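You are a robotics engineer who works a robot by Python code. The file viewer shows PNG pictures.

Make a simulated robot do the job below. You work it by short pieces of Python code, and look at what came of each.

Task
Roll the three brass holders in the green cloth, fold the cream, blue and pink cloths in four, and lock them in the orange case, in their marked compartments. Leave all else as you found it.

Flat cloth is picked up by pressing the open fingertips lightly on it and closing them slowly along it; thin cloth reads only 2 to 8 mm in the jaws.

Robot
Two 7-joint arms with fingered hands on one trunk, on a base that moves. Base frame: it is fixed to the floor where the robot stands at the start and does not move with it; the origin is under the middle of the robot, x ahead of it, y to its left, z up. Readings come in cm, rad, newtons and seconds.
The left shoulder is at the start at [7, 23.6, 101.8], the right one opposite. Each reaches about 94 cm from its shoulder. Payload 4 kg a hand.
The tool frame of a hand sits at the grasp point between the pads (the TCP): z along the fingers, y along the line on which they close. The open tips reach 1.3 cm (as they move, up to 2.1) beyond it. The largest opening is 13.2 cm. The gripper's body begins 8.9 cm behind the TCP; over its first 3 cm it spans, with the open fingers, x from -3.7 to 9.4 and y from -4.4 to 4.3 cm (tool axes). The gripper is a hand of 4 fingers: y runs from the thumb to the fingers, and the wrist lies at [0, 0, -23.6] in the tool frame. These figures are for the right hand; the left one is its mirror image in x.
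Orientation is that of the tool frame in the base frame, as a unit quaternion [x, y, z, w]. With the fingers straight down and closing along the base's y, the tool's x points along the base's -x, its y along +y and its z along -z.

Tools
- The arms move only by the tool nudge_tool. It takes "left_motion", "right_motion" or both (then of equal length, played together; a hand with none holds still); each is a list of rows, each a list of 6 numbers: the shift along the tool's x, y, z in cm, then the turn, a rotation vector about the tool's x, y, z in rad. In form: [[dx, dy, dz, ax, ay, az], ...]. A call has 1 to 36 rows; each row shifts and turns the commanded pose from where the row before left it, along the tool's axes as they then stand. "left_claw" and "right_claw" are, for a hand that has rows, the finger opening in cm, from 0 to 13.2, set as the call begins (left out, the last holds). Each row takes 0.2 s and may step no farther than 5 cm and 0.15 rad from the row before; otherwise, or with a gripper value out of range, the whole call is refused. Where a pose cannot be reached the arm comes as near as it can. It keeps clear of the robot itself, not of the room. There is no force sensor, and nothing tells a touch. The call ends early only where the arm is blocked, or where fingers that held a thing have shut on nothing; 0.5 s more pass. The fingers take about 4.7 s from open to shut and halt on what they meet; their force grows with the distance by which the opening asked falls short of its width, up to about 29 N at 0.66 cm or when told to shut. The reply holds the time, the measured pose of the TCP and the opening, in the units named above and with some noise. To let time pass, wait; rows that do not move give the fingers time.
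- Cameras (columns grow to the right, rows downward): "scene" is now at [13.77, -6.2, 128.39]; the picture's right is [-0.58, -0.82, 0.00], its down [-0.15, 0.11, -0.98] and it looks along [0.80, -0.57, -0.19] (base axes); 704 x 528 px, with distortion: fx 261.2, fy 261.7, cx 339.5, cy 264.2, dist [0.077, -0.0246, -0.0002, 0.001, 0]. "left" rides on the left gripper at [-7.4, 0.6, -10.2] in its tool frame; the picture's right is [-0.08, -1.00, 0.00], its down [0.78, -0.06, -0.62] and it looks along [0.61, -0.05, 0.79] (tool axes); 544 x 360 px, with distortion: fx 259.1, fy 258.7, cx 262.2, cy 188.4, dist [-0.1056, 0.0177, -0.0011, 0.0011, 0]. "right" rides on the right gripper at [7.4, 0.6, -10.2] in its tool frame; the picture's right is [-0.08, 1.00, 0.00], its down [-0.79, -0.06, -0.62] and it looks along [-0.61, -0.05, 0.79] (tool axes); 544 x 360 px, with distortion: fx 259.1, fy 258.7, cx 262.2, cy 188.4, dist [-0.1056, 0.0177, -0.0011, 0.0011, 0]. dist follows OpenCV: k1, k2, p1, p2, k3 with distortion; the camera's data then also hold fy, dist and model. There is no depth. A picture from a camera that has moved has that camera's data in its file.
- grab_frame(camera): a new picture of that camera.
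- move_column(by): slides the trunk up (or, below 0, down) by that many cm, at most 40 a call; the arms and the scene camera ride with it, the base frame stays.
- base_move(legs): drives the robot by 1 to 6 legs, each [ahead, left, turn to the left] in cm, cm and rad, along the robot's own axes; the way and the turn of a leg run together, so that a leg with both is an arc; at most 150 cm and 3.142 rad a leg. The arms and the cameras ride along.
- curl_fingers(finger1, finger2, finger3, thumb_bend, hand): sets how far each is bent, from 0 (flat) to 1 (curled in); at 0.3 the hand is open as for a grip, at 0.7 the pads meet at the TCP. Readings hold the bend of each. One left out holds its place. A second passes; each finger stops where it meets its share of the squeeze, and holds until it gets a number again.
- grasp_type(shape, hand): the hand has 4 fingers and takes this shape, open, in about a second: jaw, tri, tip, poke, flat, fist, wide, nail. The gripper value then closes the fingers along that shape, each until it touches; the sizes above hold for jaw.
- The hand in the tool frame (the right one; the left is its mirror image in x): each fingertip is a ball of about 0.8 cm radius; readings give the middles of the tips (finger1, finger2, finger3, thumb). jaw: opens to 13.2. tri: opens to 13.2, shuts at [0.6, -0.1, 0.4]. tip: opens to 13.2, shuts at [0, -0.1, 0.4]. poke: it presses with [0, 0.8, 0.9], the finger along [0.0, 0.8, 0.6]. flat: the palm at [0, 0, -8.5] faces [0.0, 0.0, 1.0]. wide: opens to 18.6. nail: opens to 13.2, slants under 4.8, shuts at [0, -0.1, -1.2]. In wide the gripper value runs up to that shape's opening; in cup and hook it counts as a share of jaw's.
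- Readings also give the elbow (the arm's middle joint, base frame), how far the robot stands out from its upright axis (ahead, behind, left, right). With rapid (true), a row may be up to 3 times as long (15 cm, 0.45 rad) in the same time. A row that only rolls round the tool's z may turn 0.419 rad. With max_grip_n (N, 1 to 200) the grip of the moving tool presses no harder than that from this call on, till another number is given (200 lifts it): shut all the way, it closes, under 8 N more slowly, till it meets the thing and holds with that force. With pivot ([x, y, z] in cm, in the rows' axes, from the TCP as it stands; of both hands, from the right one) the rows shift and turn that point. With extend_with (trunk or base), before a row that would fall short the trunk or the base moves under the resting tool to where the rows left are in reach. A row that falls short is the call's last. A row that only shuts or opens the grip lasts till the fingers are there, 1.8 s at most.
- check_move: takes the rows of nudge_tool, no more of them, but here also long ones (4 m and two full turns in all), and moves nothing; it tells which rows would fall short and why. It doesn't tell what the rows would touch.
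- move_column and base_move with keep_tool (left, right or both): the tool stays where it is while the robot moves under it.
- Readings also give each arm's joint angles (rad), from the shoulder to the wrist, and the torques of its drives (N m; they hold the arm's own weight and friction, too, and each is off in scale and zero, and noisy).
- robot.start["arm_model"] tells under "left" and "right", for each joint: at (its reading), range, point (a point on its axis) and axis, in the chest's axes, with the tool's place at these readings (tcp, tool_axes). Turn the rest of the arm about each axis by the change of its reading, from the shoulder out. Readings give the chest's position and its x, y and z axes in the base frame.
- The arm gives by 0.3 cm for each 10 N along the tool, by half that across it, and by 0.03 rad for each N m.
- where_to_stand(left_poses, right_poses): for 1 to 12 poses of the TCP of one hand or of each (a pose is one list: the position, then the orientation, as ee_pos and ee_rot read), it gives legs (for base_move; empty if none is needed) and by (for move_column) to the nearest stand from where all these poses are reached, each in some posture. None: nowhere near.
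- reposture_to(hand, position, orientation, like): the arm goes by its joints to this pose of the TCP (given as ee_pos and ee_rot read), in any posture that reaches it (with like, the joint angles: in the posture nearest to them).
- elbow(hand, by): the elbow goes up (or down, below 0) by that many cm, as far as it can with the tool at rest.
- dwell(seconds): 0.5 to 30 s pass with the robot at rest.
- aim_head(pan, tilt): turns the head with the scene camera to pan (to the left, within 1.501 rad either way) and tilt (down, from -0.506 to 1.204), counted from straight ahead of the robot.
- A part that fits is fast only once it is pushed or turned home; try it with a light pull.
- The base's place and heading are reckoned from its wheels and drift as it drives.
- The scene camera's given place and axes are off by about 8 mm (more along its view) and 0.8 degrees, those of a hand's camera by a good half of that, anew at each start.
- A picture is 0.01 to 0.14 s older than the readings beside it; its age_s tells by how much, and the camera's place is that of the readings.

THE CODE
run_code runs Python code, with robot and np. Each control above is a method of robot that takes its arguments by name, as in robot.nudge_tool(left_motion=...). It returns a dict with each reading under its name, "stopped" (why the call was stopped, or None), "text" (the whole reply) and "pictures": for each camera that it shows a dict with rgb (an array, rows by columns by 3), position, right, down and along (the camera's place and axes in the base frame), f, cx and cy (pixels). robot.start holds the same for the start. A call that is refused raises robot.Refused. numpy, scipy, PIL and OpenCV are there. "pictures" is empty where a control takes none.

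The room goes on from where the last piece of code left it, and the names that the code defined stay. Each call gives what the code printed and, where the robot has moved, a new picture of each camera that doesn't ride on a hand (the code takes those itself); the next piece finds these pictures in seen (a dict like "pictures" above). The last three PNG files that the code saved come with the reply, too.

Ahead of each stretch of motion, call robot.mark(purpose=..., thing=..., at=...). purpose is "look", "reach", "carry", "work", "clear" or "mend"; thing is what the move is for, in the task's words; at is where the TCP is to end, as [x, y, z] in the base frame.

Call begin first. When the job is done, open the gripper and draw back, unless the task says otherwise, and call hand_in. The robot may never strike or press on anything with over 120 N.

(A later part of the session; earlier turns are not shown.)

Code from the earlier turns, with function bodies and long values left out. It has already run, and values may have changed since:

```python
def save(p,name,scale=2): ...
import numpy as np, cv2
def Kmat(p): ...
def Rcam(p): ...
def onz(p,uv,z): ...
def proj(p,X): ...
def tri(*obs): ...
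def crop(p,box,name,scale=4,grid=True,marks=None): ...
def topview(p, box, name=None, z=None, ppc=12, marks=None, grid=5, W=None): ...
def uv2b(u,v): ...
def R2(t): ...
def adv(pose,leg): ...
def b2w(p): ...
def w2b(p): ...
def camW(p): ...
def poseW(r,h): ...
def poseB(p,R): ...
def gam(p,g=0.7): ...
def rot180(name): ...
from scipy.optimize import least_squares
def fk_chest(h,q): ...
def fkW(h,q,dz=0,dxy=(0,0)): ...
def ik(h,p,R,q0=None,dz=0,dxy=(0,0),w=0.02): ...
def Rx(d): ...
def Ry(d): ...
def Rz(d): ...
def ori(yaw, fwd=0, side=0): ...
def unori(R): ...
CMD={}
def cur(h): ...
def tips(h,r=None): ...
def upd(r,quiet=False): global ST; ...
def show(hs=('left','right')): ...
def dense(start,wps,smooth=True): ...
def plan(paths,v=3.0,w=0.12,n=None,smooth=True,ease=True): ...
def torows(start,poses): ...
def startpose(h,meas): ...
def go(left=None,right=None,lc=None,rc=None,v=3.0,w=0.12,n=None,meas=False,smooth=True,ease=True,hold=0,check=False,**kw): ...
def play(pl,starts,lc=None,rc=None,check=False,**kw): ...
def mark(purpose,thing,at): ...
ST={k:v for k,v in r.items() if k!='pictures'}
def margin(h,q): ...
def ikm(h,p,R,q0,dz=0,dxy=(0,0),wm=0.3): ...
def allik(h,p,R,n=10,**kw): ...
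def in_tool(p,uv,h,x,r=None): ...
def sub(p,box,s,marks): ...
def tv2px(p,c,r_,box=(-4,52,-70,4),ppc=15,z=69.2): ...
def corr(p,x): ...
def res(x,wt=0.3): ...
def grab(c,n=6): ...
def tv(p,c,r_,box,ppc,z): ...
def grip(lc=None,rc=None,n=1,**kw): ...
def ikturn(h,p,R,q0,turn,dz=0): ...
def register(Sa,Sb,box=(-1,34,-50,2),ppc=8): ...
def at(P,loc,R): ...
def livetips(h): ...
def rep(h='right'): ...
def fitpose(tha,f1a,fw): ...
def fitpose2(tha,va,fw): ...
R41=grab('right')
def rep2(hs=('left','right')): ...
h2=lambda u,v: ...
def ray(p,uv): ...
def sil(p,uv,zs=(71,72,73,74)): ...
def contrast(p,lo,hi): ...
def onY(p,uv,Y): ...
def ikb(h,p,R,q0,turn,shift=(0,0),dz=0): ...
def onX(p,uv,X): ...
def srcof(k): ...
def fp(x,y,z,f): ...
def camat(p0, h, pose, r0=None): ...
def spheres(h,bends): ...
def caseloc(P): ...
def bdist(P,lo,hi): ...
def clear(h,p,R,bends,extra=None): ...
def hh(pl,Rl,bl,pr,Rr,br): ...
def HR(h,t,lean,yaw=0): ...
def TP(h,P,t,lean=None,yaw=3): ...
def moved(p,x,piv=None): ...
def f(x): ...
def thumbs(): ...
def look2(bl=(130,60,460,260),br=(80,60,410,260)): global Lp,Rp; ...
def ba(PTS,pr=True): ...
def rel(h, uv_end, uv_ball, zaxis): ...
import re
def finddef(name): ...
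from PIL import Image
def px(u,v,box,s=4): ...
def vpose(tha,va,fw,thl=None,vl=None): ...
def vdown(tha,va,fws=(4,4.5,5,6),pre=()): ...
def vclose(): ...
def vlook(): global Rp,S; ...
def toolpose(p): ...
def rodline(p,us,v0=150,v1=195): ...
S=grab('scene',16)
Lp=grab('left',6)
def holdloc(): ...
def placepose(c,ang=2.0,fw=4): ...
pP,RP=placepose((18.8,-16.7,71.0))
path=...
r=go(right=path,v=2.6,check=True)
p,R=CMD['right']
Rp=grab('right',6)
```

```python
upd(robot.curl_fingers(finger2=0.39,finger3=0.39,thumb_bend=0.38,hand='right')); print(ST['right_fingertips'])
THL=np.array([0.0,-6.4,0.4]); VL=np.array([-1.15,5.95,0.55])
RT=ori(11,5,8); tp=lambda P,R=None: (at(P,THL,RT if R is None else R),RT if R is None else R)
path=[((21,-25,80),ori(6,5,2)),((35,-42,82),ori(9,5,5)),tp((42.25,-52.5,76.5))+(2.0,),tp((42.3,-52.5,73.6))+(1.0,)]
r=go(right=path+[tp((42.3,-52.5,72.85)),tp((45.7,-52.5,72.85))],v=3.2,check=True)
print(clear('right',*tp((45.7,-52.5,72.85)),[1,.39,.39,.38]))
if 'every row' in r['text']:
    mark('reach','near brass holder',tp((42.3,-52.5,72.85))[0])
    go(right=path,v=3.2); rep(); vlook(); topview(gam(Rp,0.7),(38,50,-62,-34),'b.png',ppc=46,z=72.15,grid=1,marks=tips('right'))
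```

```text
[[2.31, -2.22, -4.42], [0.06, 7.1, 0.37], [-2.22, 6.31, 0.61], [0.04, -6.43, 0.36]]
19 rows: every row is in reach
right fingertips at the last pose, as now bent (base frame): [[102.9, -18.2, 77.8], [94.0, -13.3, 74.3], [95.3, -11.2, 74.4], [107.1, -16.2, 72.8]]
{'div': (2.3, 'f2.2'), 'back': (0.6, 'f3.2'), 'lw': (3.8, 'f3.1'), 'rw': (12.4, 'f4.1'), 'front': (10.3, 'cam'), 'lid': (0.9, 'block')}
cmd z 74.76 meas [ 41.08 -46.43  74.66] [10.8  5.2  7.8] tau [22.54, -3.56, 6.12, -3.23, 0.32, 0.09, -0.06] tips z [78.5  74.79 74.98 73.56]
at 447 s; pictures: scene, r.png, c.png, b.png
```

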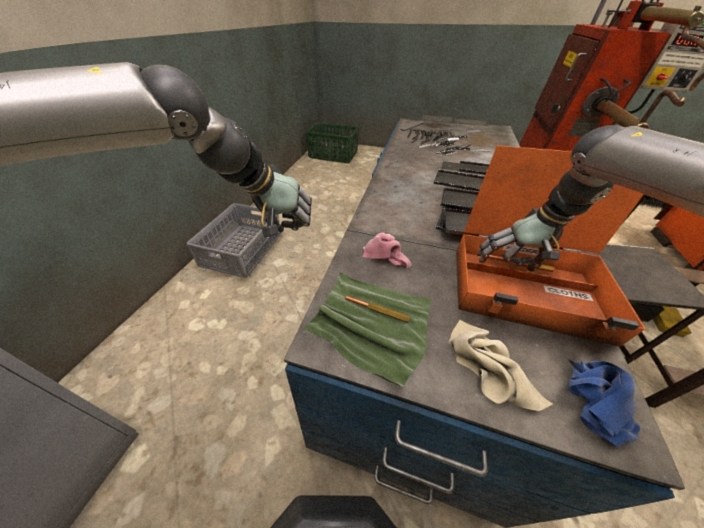

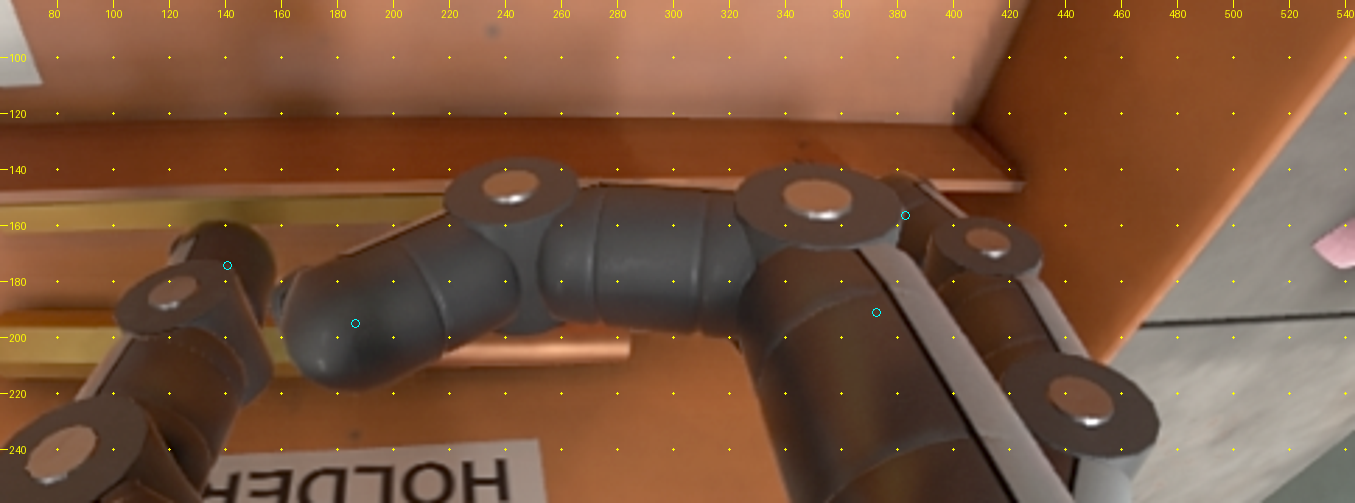

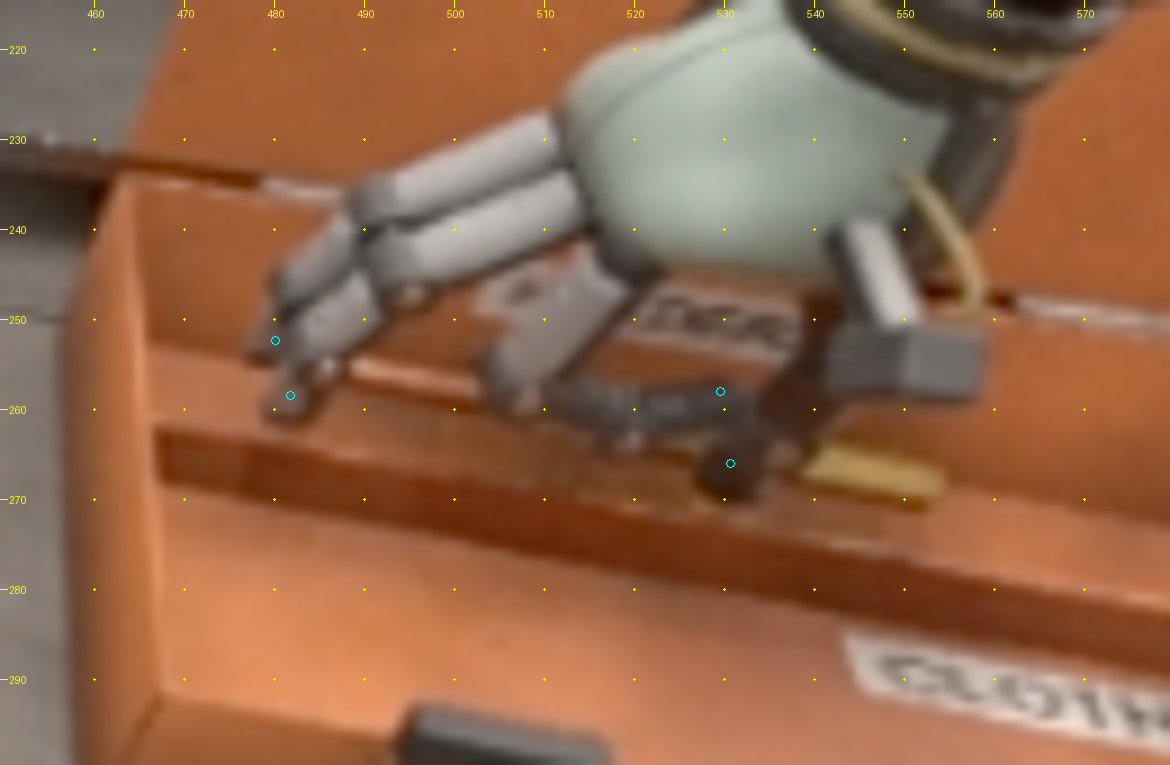

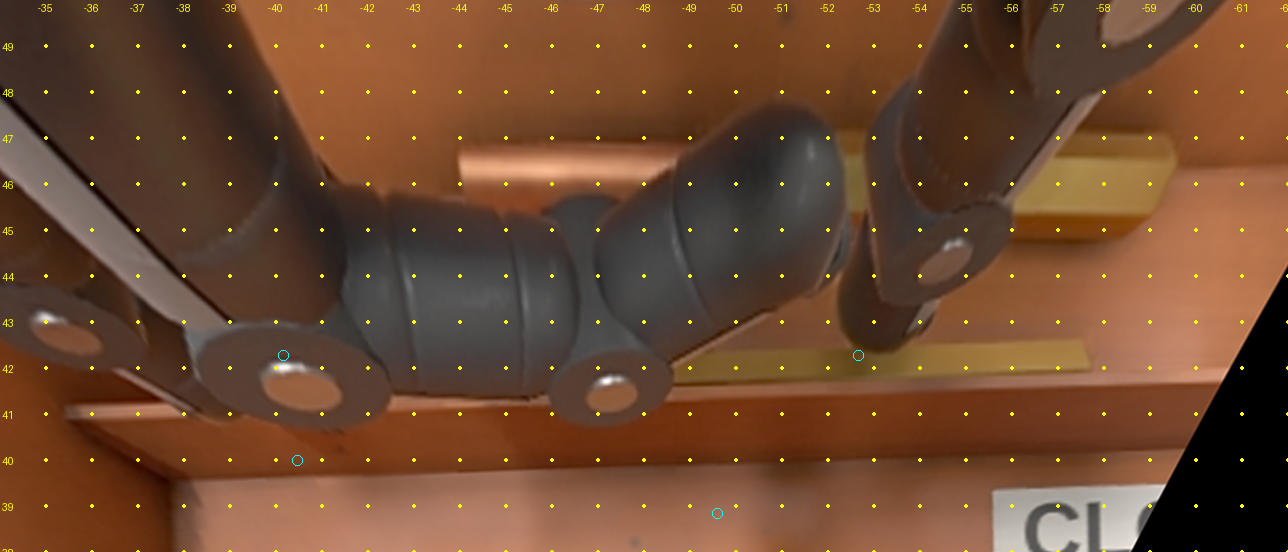

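```python
mark('work','near brass holder, roll it off the divider',tp((45.3,-52.5,72.85))[0])
go(right=[tp((42.0,-52.3,73.25))+(0.4,),tp((42.05,-52.3,72.8))+(0.3,)],ease=False); rep()
if ST['right_joint torques'][0]>21.5:
    go(right=[tp((42.05,-52.3,72.6))],n=1); rep()
z=(CMD['right'][0]+CMD['right'][1]@THL)[2]
go(right=[tp((45.2,-52.3,z))+(0.5,),tp((45.3,-52.8,74.2))+(0.8,)],ease=False,smooth=False); rep()
vlook(); topview(gam(Rp,0.7),(38,50,-62,-34),'b.png',ppc=46,z=71.35,grid=1,marks=tips('right'))
```

```text
cmd z 73.96 meas [ 40.77 -46.1   73.98] [10.8  5.4  7.6] tau [20.99, -3.39, 5.97, -3.1, 0.25, -0.01, -0.02] tips z [77.82 74.1  74.29 72.95]
cmd z 75.36 meas [ 44.08 -46.67  75.34] [11.   5.2  7.8] tau [23.16, -3.3, 3.78, -4.43, 0.2, 0.19, -0.14] tips z [79.18 75.47 75.66 74.16]
at 450 s; pictures: scene, r.png, c.png, b.png
```

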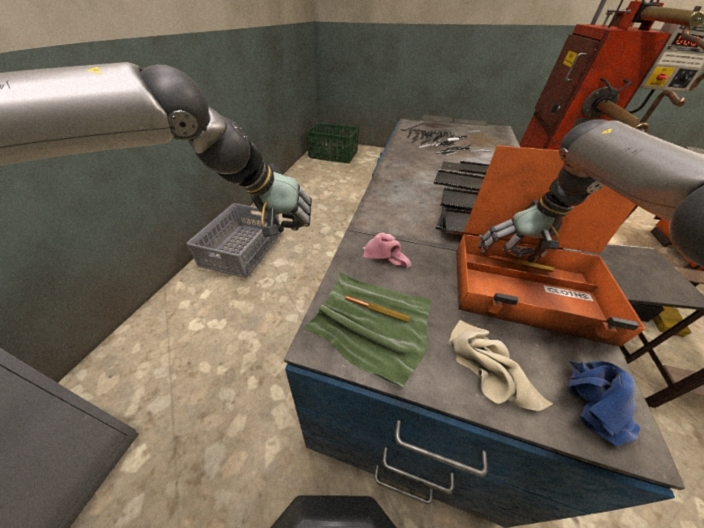

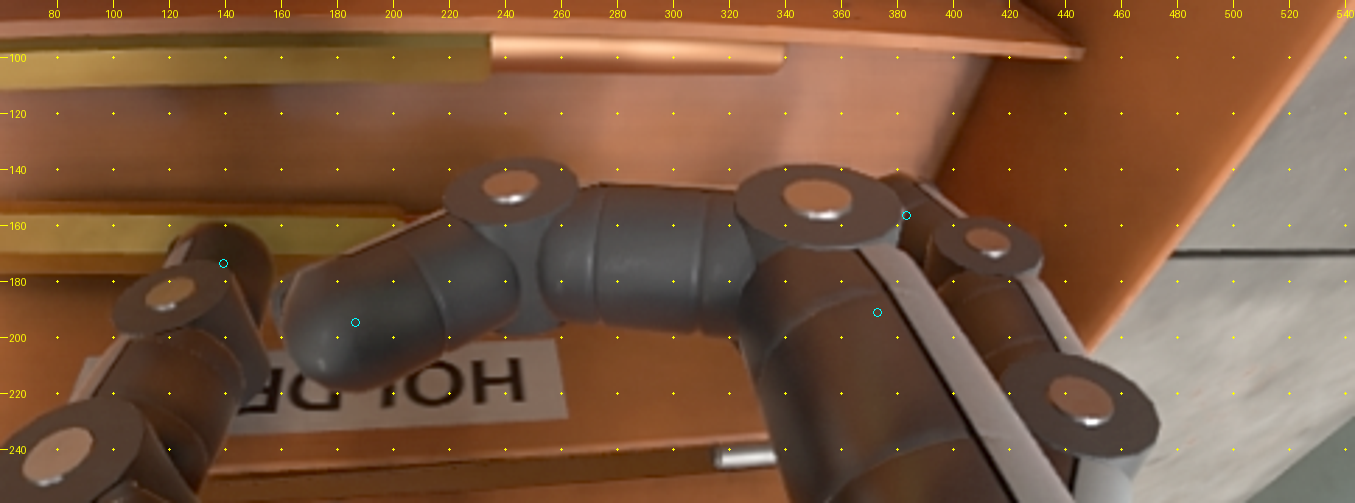

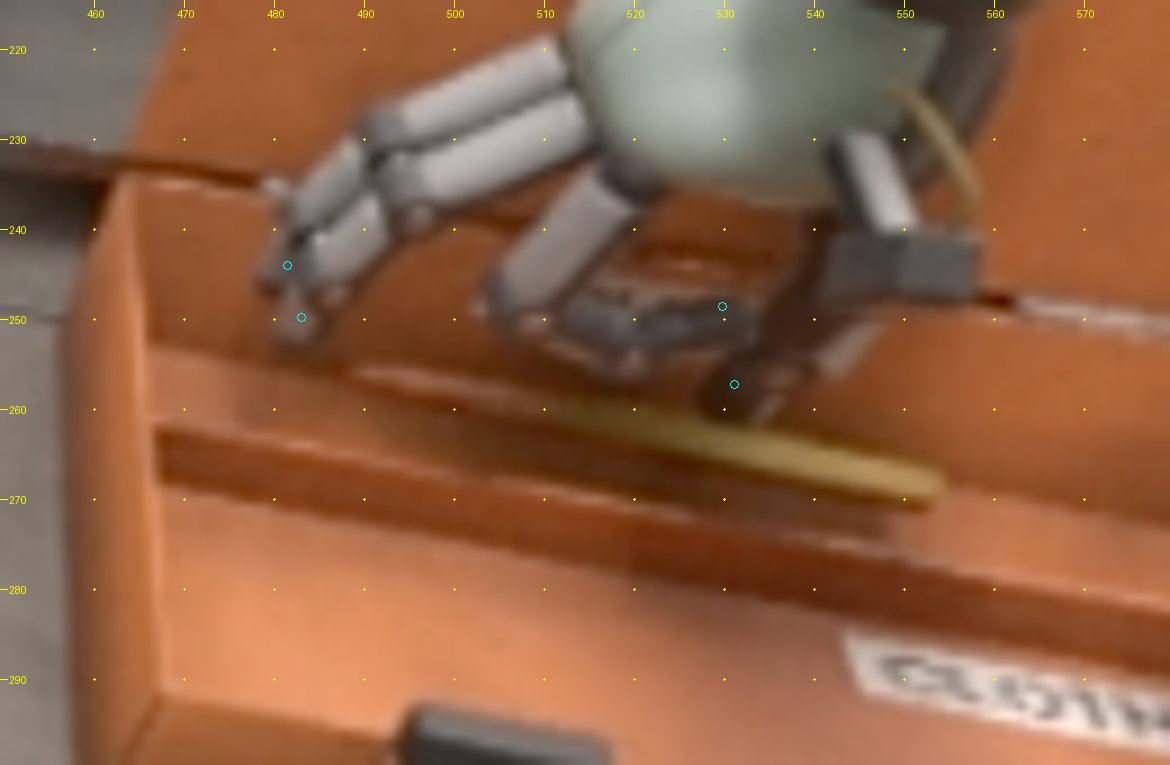

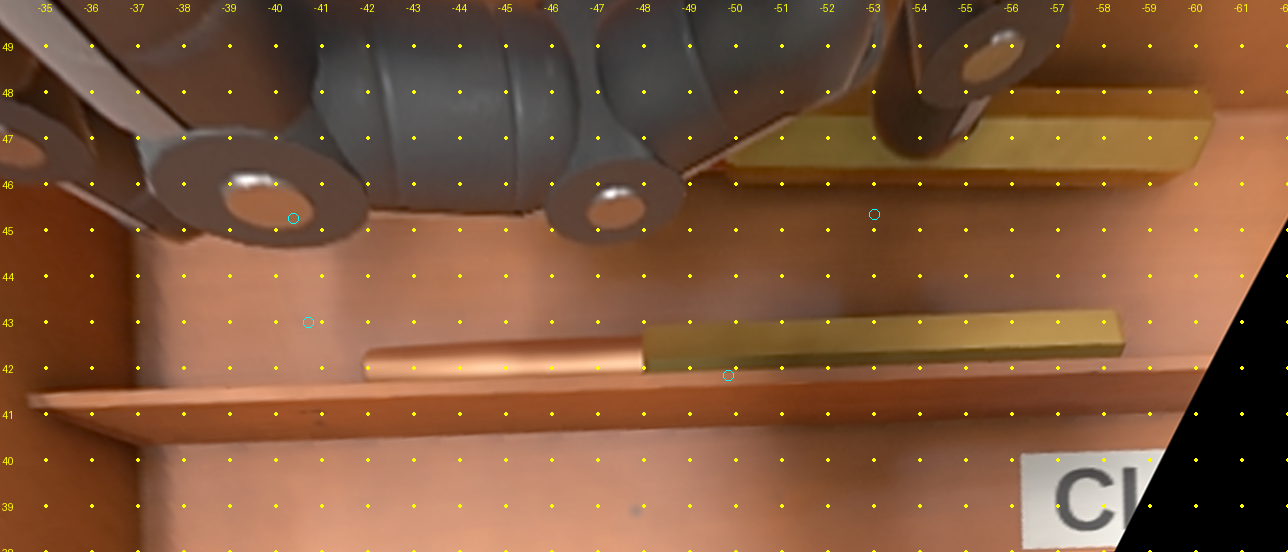

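```python
mark('mend','near brass holder, roll it off the divider',tp((45.3,-52.5,72.6))[0])
go(right=[tp((42.3,-52.3,73.9))+(1.0,),tp((42.2,-52.3,73.1))+(0.4,),tp((42.2,-52.3,72.5))+(0.3,)],ease=False); rep(); print(tips('right')[3].round(2),ST['right_fingertips'][3])
Rp=grab('right',6); crop(gam(Rp,0.7),(40,110,260,230),'r.png',6,marks=proj(Rp,tips('right')))
```

```text
cmd z 73.66 meas [ 40.93 -46.04  73.92] [10.8  5.4  7.4] tau [18.59, -2.7, 4.28, -2.65, 0.08, -0.22, -0.05] tips z [77.77 74.01 74.2  72.88]
[ 42.31 -52.78  72.88] [-0.06, -6.95, 0.29]
at 452 s; pictures: scene, r.png
```

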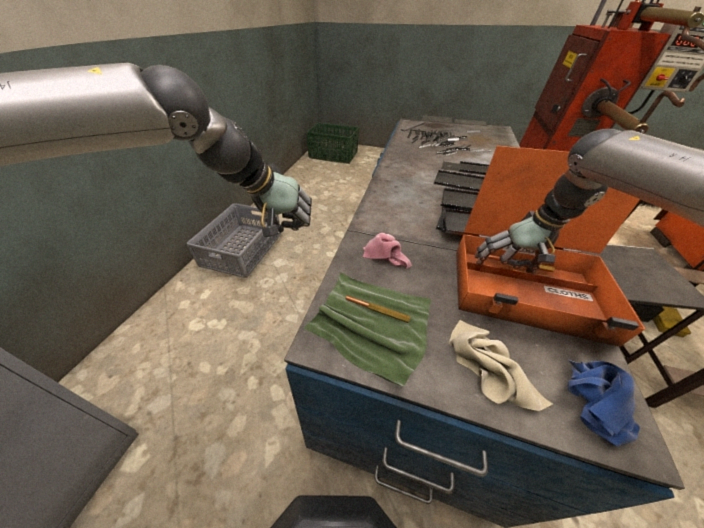

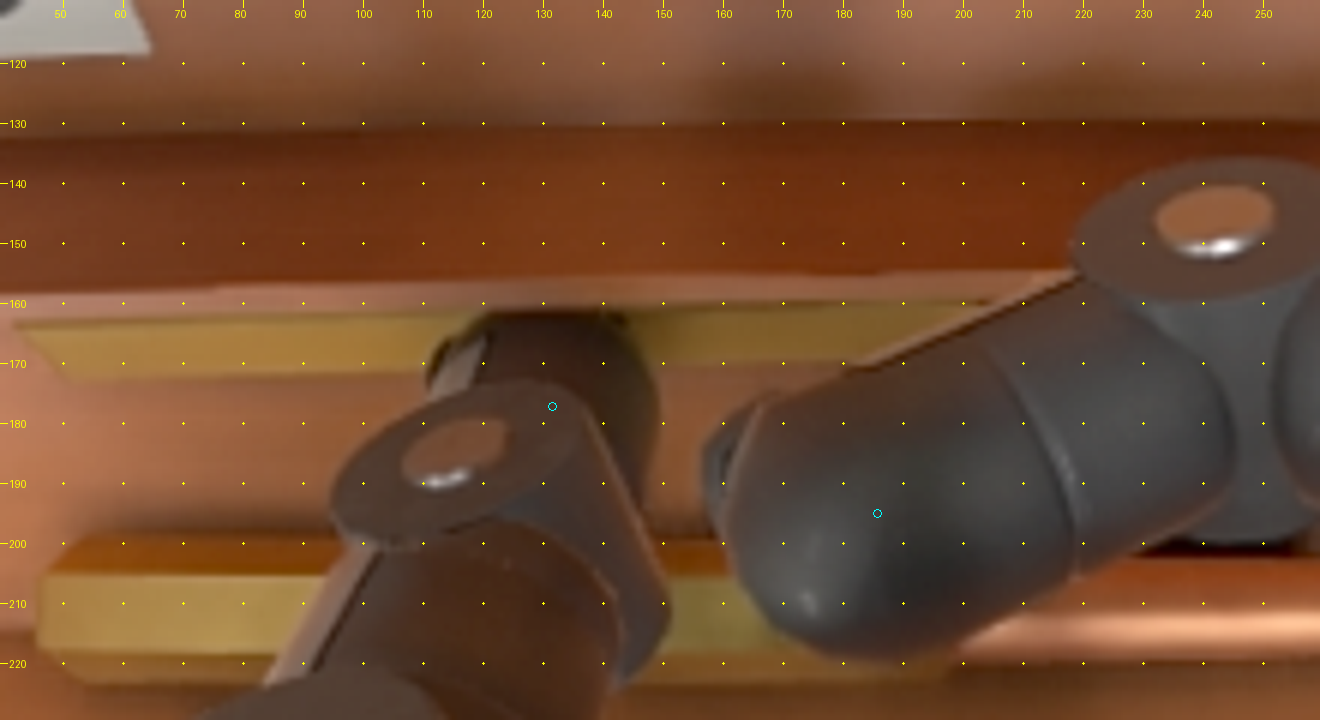

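```python
go(right=[tp((44.0,-52.3,72.45))+(0.3,),tp((43.9,-52.3,73.6))+(0.6,),tp((42.75,-52.3,73.7))+(0.6,)],ease=False,smooth=False); rep()
Rp=grab('right',6); topview(gam(Rp,0.7),(38,50,-62,-34),'b.png',ppc=46,z=72.1,grid=1,marks=tips('right'))
```

```text
cmd z 74.86 meas [ 41.56 -46.23  74.86] [10.8  5.1  8. ] tau [21.74, -3.75, 5.49, -3.02, 0.21, 0.13, -0.15] tips z [78.7  75.02 75.2  73.75]
at 455 s; pictures: scene, b.png
```

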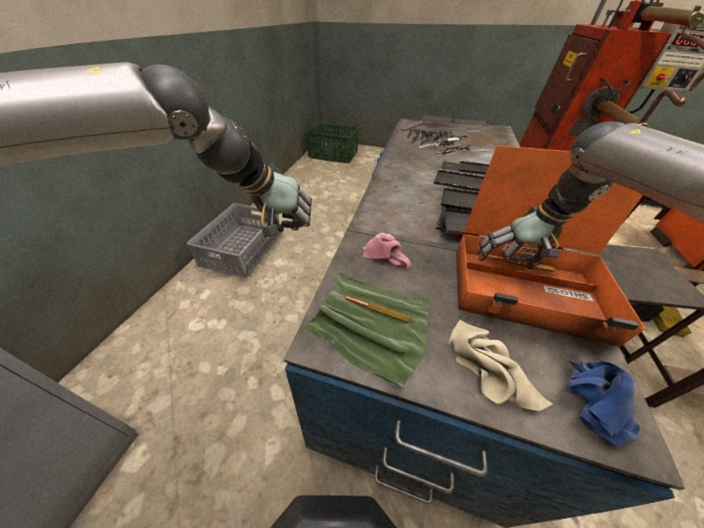

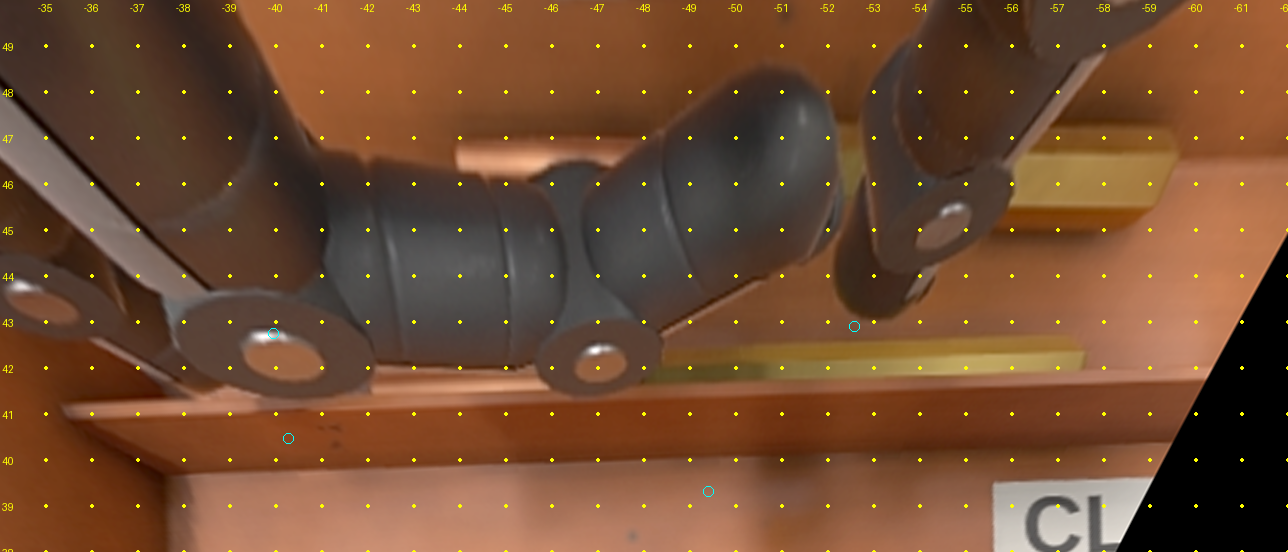

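```python
THL=np.array([0.0,-6.6,0.38]); RT=ori(8,3,14); RT2=ori(8,4,11)
mark('mend','near brass holder, steer it off the divider',tp((44.7,-55.6,71.6))[0])
w=[tp((42.7,-59.3,73.8))+(1.6,),tp((42.6,-59.5,71.65))+(0.7,),tp((42.65,-58.5,71.6))+(0.45,),tp((44.6,-55.6,71.6),RT2)+(0.5,)]
r=go(right=w,check=True,smooth=False)
print(clear('right',*w[1][:2],[1,.39,.39,.38]),clear('right',*w[3][:2],[1,.39,.39,.38]))
if 'every row' in r['text']:
    go(right=w,smooth=False); rep(); print(tips('right').round(2))
    vlook(); topview(gam(Rp,0.7),(38,50,-62,-34),'b.png',ppc=46,z=71.35,grid=1,marks=tips('right'))
```

```text
18 rows: every row is in reach
right fingertips at the last pose, as now bent (base frame): [[105.3, -20.2, 76.8], [97.5, -15.1, 73.6], [98.2, -12.9, 73.8], [109.4, -18.5, 71.6]]
{'div': (0.2, 'f4.2'), 'back': (3.4, 'f3.2'), 'lw': (11.0, 'f3.1'), 'rw': (5.2, 'f4.0'), 'front': (8.0, 'cam'), 'lid': (3.3, 'block')} {'div': (1.2, 'f1.1'), 'back': (1.2, 'f3.2'), 'lw': (6.9, 'f3.1'), 'rw': (9.3, 'f4.0'), 'front': (9.2, 'cam'), 'lid': (1.3, 'block')}
cmd z 73.16 meas [ 43.64 -49.33  73.14] [ 8.2  4.1 10.9] tau [23.44, -2.37, 3.51, -4.45, 0.28, 0.28, -0.11] tips z [76.86 73.65 73.78 71.57]
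[[ 41.36 -52.61  76.86]
 [ 42.81 -43.34  73.65]
 [ 45.1  -43.13  73.78]
 [ 44.57 -55.79  71.57]]
at 460 s; pictures: scene, r.png, c.png, b.png
```

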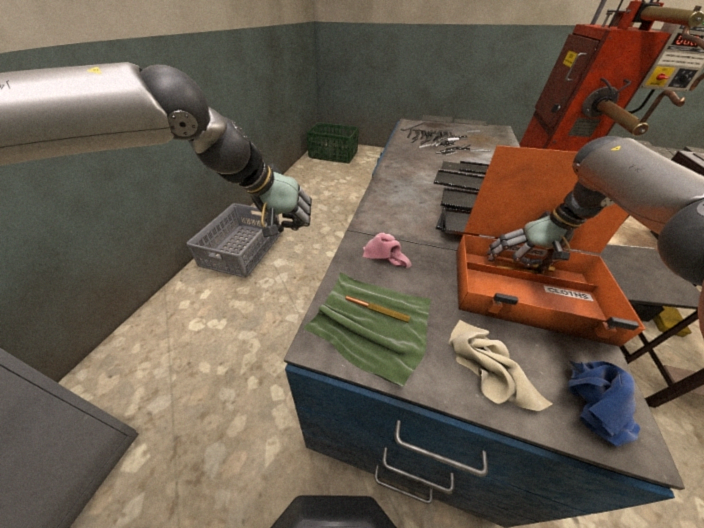

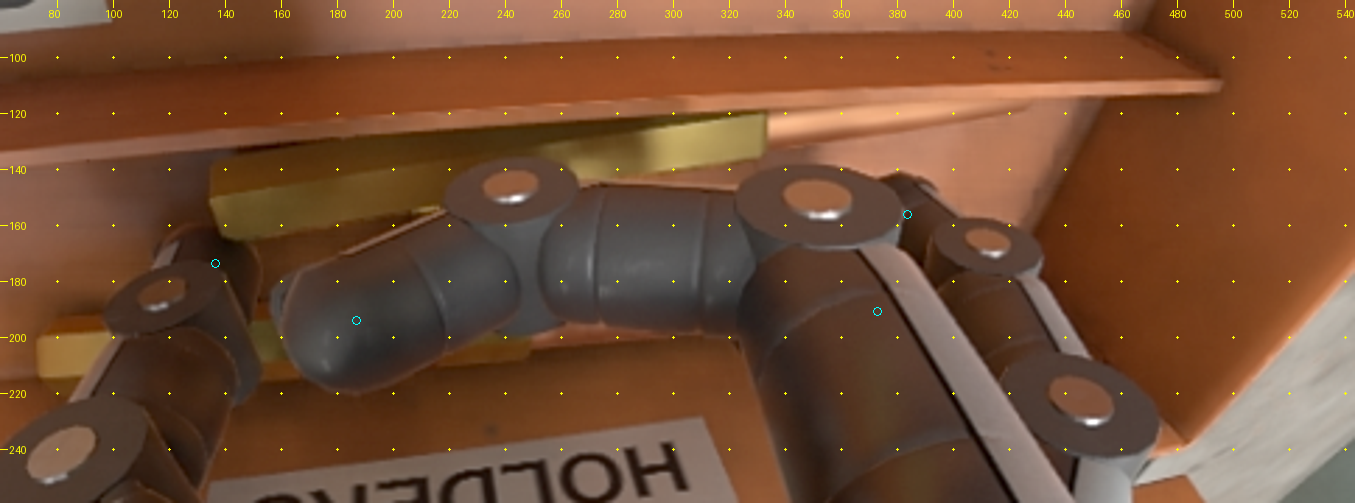

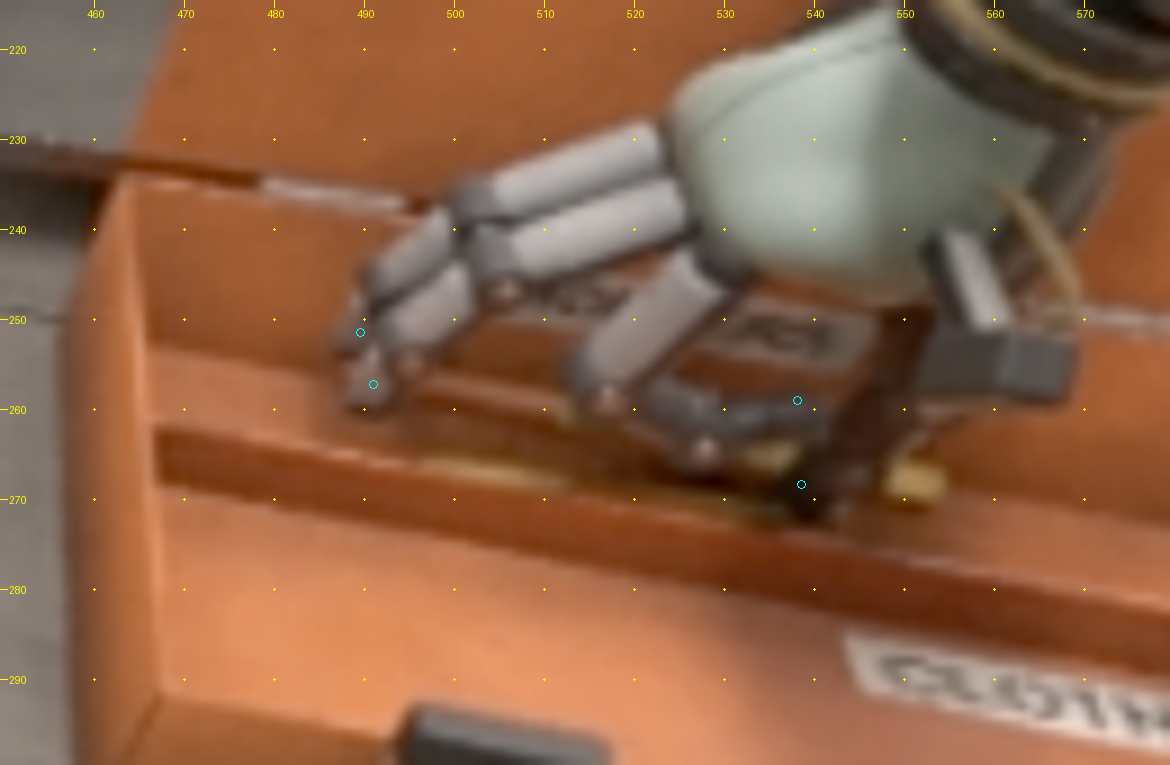

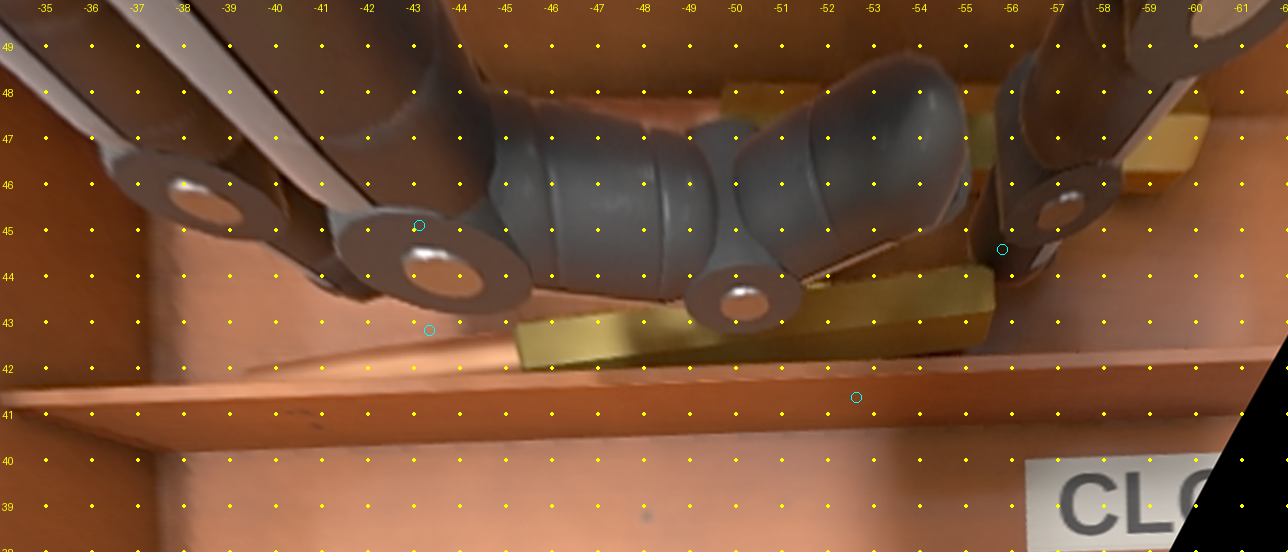

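```python
THL=np.array([0.0,-6.55,0.4]); VL=np.array([-1.12,5.95,0.55])
w=[tp((44.6,-56.4,73.2),RT2)+(0.9,),vpose((43.9,-60.3,73.3),(43.15,-47.9,73.7),3)+(1.4,),vpose((43.9,-60.3,73.0),(43.05,-47.9,72.8),3)+(0.45,),vpose((44.5,-60.3,73.0),(44.6,-47.9,72.25),3)+(0.3,),vpose((44.5,-60.3,73.1),(44.5,-47.9,73.3),3)+(0.6,),vpose((44.6,-57.0,73.2),(43.9,-44.6,73.3),3)+(1.2,)]
r=go(right=w,check=True)
print(clear('right',*w[2][:2],[1,.39,.39,.38]),clear('right',*w[3][:2],[1,.39,.39,.38]))
if 'every row' in r['text']:
    mark('mend','near brass holder, move it off the divider',w[3][0])
    go(right=w); rep(); print(tips('right').round(2))
    vlook(); topview(gam(Rp,0.7),(38,50,-62,-34),'b.png',ppc=46,z=71.35,grid=1,marks=tips('right'))
```

```text
15 rows: right hand would fall short: row 11 (row 11: joint 3 at its end (1 is at the shoulder); short by 0.3 cm and 0.017 rad; another posture of the arm reaches the last pose; with extend_with the robot looks for a place from which the rows are in reach)
right fingertips at the last pose, as now bent (base frame): [[106.0, -20.5, 77.9], [98.7, -15.8, 73.2], [99.3, -13.6, 73.3], [110.9, -19.2, 73.2]]
{'div': (0.2, 'f2.2'), 'back': (2.3, 'f3.1'), 'lw': (11.1, 'f3.1'), 'rw': (5.1, 'f4.1'), 'front': (9.1, 'cam'), 'lid': (2.1, 'block')} {'div': (1.6, 'f1.1'), 'back': (0.8, 'f3.1'), 'lw': (11.1, 'f3.1'), 'rw': (5.2, 'f4.1'), 'front': (9.7, 'cam'), 'lid': (0.9, 'block')}
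at 460 s; pictures: scene
```

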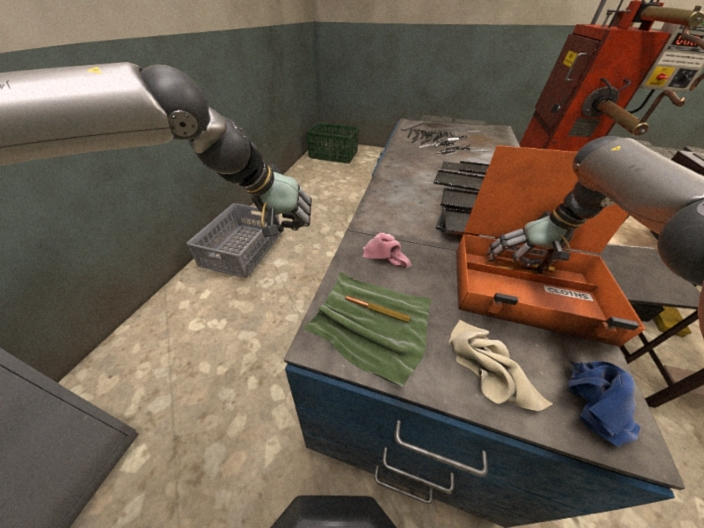

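```python
for fw in (5,6,7):
    w=[tp((44.6,-56.4,73.2),RT2)+(0.9,),vpose((43.9,-60.3,73.4),(43.15,-47.9,73.7),3.5)+(1.4,),vpose((43.9,-60.3,73.1),(43.08,-47.9,72.85),3.5)+(0.45,),vpose((44.3,-60.3,72.9),(44.6,-47.9,72.3),fw)+(0.3,),vpose((44.3,-60.3,73.2),(44.5,-47.9,73.3),fw)+(0.6,),vpose((44.6,-57.0,73.2),(43.9,-44.6,73.3),fw-1)+(1.2,)]
    r=go(right=w,check=True)
    if 'every row' in r['text']:
        mark('mend','near brass holder, move it off the divider',w[3][0])
        go(right=w); rep(); print(tips('right').round(2))
        vlook(); topview(gam(Rp,0.7),(38,50,-62,-34),'b.png',ppc=46,z=71.35,grid=1,marks=tips('right')); break
```

```text
15 rows: every row is in reach
right fingertips at the last pose, as now bent (base frame): [[106.0, -20.5, 77.8], [98.7, -15.8, 73.1], [99.3, -13.6, 73.3], [110.9, -19.2, 73.2]]
cmd z 73.69 meas [ 43.56 -50.67  73.64] [8.2 4.4 1.1] tau [23.82, -2.55, 3.12, -4.16, 0.24, 0.02, -0.05] tips z [77.85 73.2  73.23 73.17]
[[ 41.26 -53.28  77.85]
 [ 42.78 -44.95  73.2 ]
 [ 45.02 -44.45  73.23]
 [ 44.53 -57.13  73.17]]
at 463 s; pictures: scene, r.png, c.png, b.png
```

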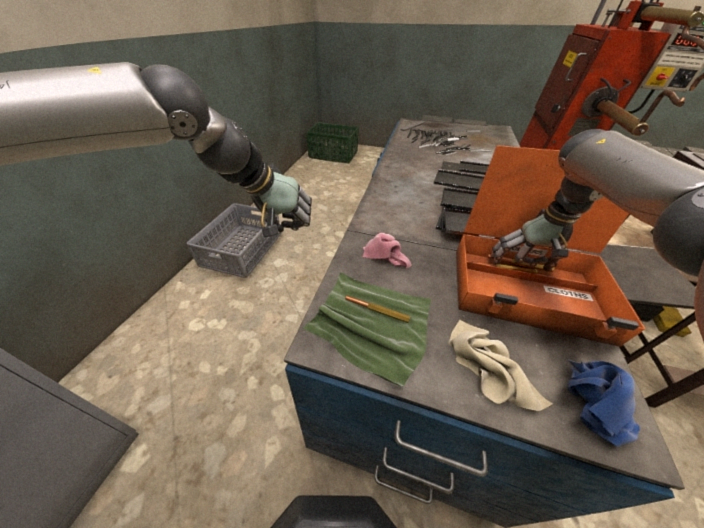

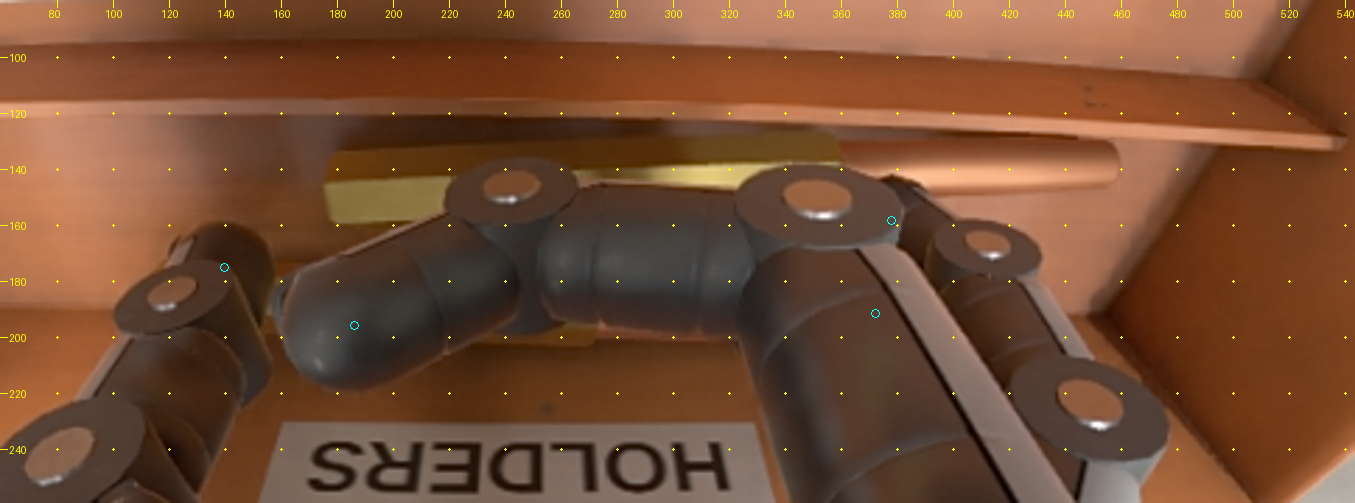

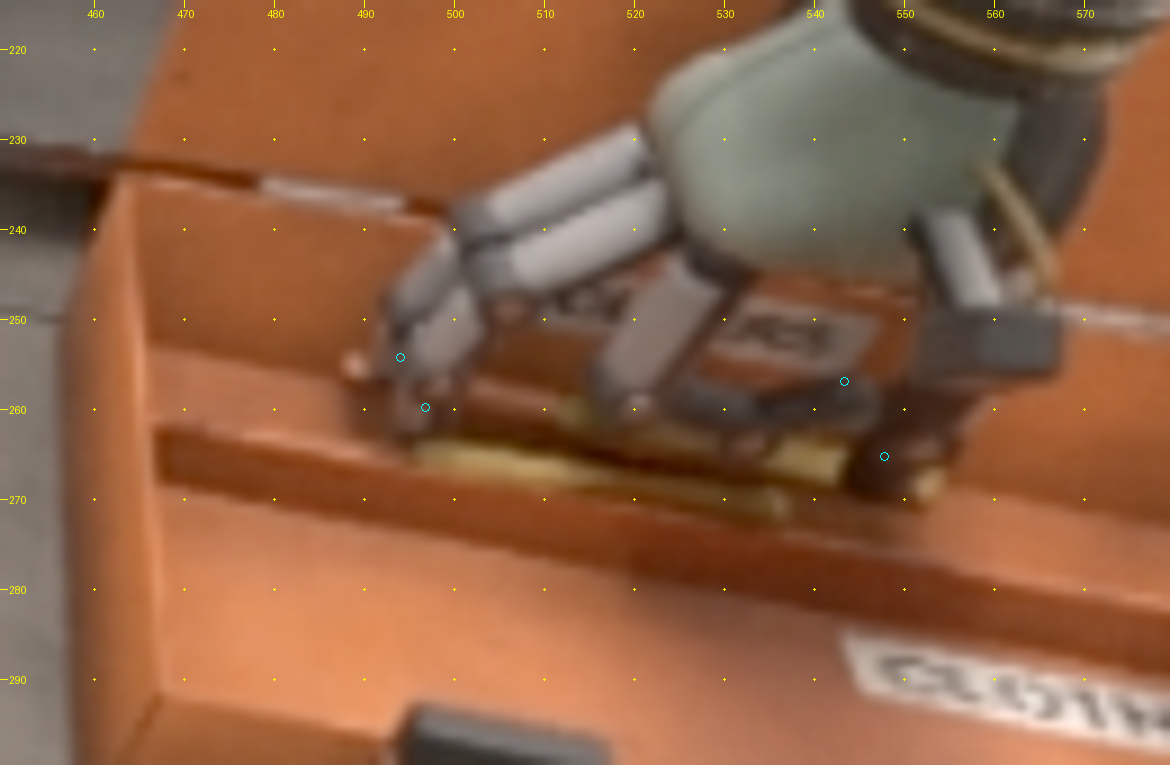

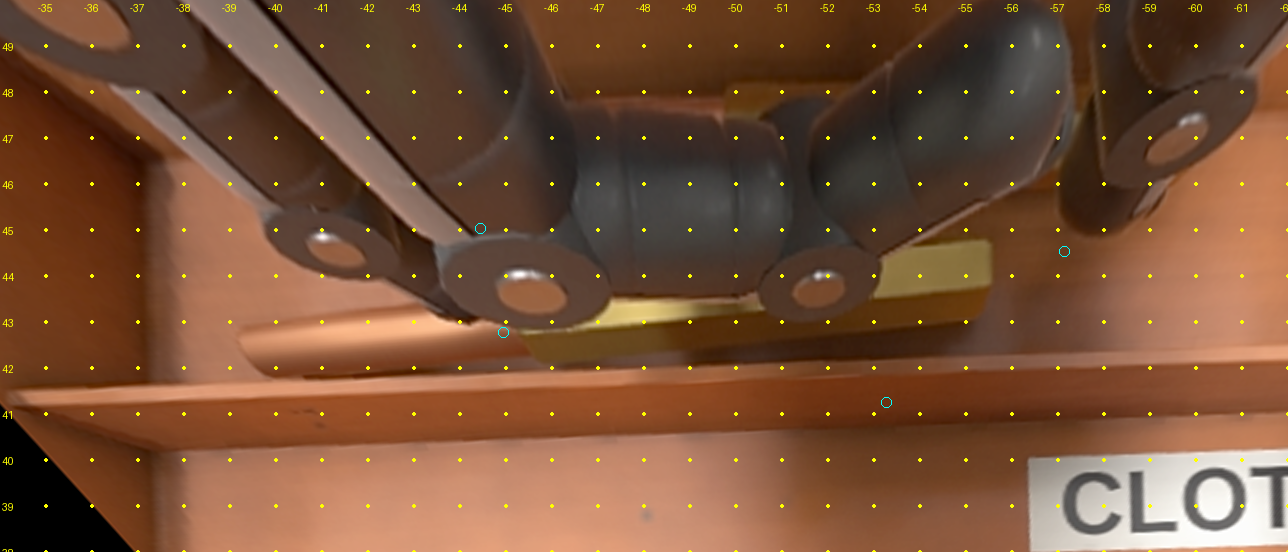

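```python
mark('reach','near brass holder',vpose((44.3,-56.9,71.5),(43.4,-44.45,71.3),3)[0])
w=[vpose((44.2,-56.9,72.7),(43.05,-44.45,72.75),3)+(0.7,),vpose((44.25,-56.9,72.2),(43.1,-44.45,72.2),3)+(0.35,),vpose((44.3,-56.9,71.5),(43.45,-44.45,71.3),3)+(0.3,)]
r=go(right=w,check=True)
if 'every row' in r['text']:
    go(right=w); rep(); print(tips('right').round(2),ST['right_fingertips'])
    vlook()
def rodzoom():
    a=gam(RG,0.7)['rgb'][140:195,150:490]; b=gam(Rp,0.7)['rgb'][140:195,150:490]
    Image.fromarray(np.vstack([a,b])).resize((340*4,110*4),Image.BICUBIC).save('a.png')
RG=R41; rodzoom()
```

```text
7 rows: every row is in reach
right fingertips at the last pose, as now bent (base frame): [[105.7, -20.7, 76.1], [98.6, -16.2, 71.2], [99.0, -13.9, 71.3], [110.5, -19.3, 71.5]]
cmd z 71.84 meas [ 43.2  -50.44  72.01] [9.2 3.  0.2] tau [22.1, -0.93, 2.34, -4.08, 0.11, -0.51, -0.05] tips z [76.31 71.62 71.59 71.62]
[[ 41.04 -53.01  76.31]
 [ 42.26 -44.57  71.62]
 [ 44.57 -44.34  71.59]
 [ 44.26 -56.89  71.62]] [[2.31, -2.22, -4.42], [0.01, 5.94, 0.36], [-2.3, 5.8, 0.51], [0.0, -6.54, 0.42]]
at 465 s; pictures: scene, r.png, c.png, a.png
```

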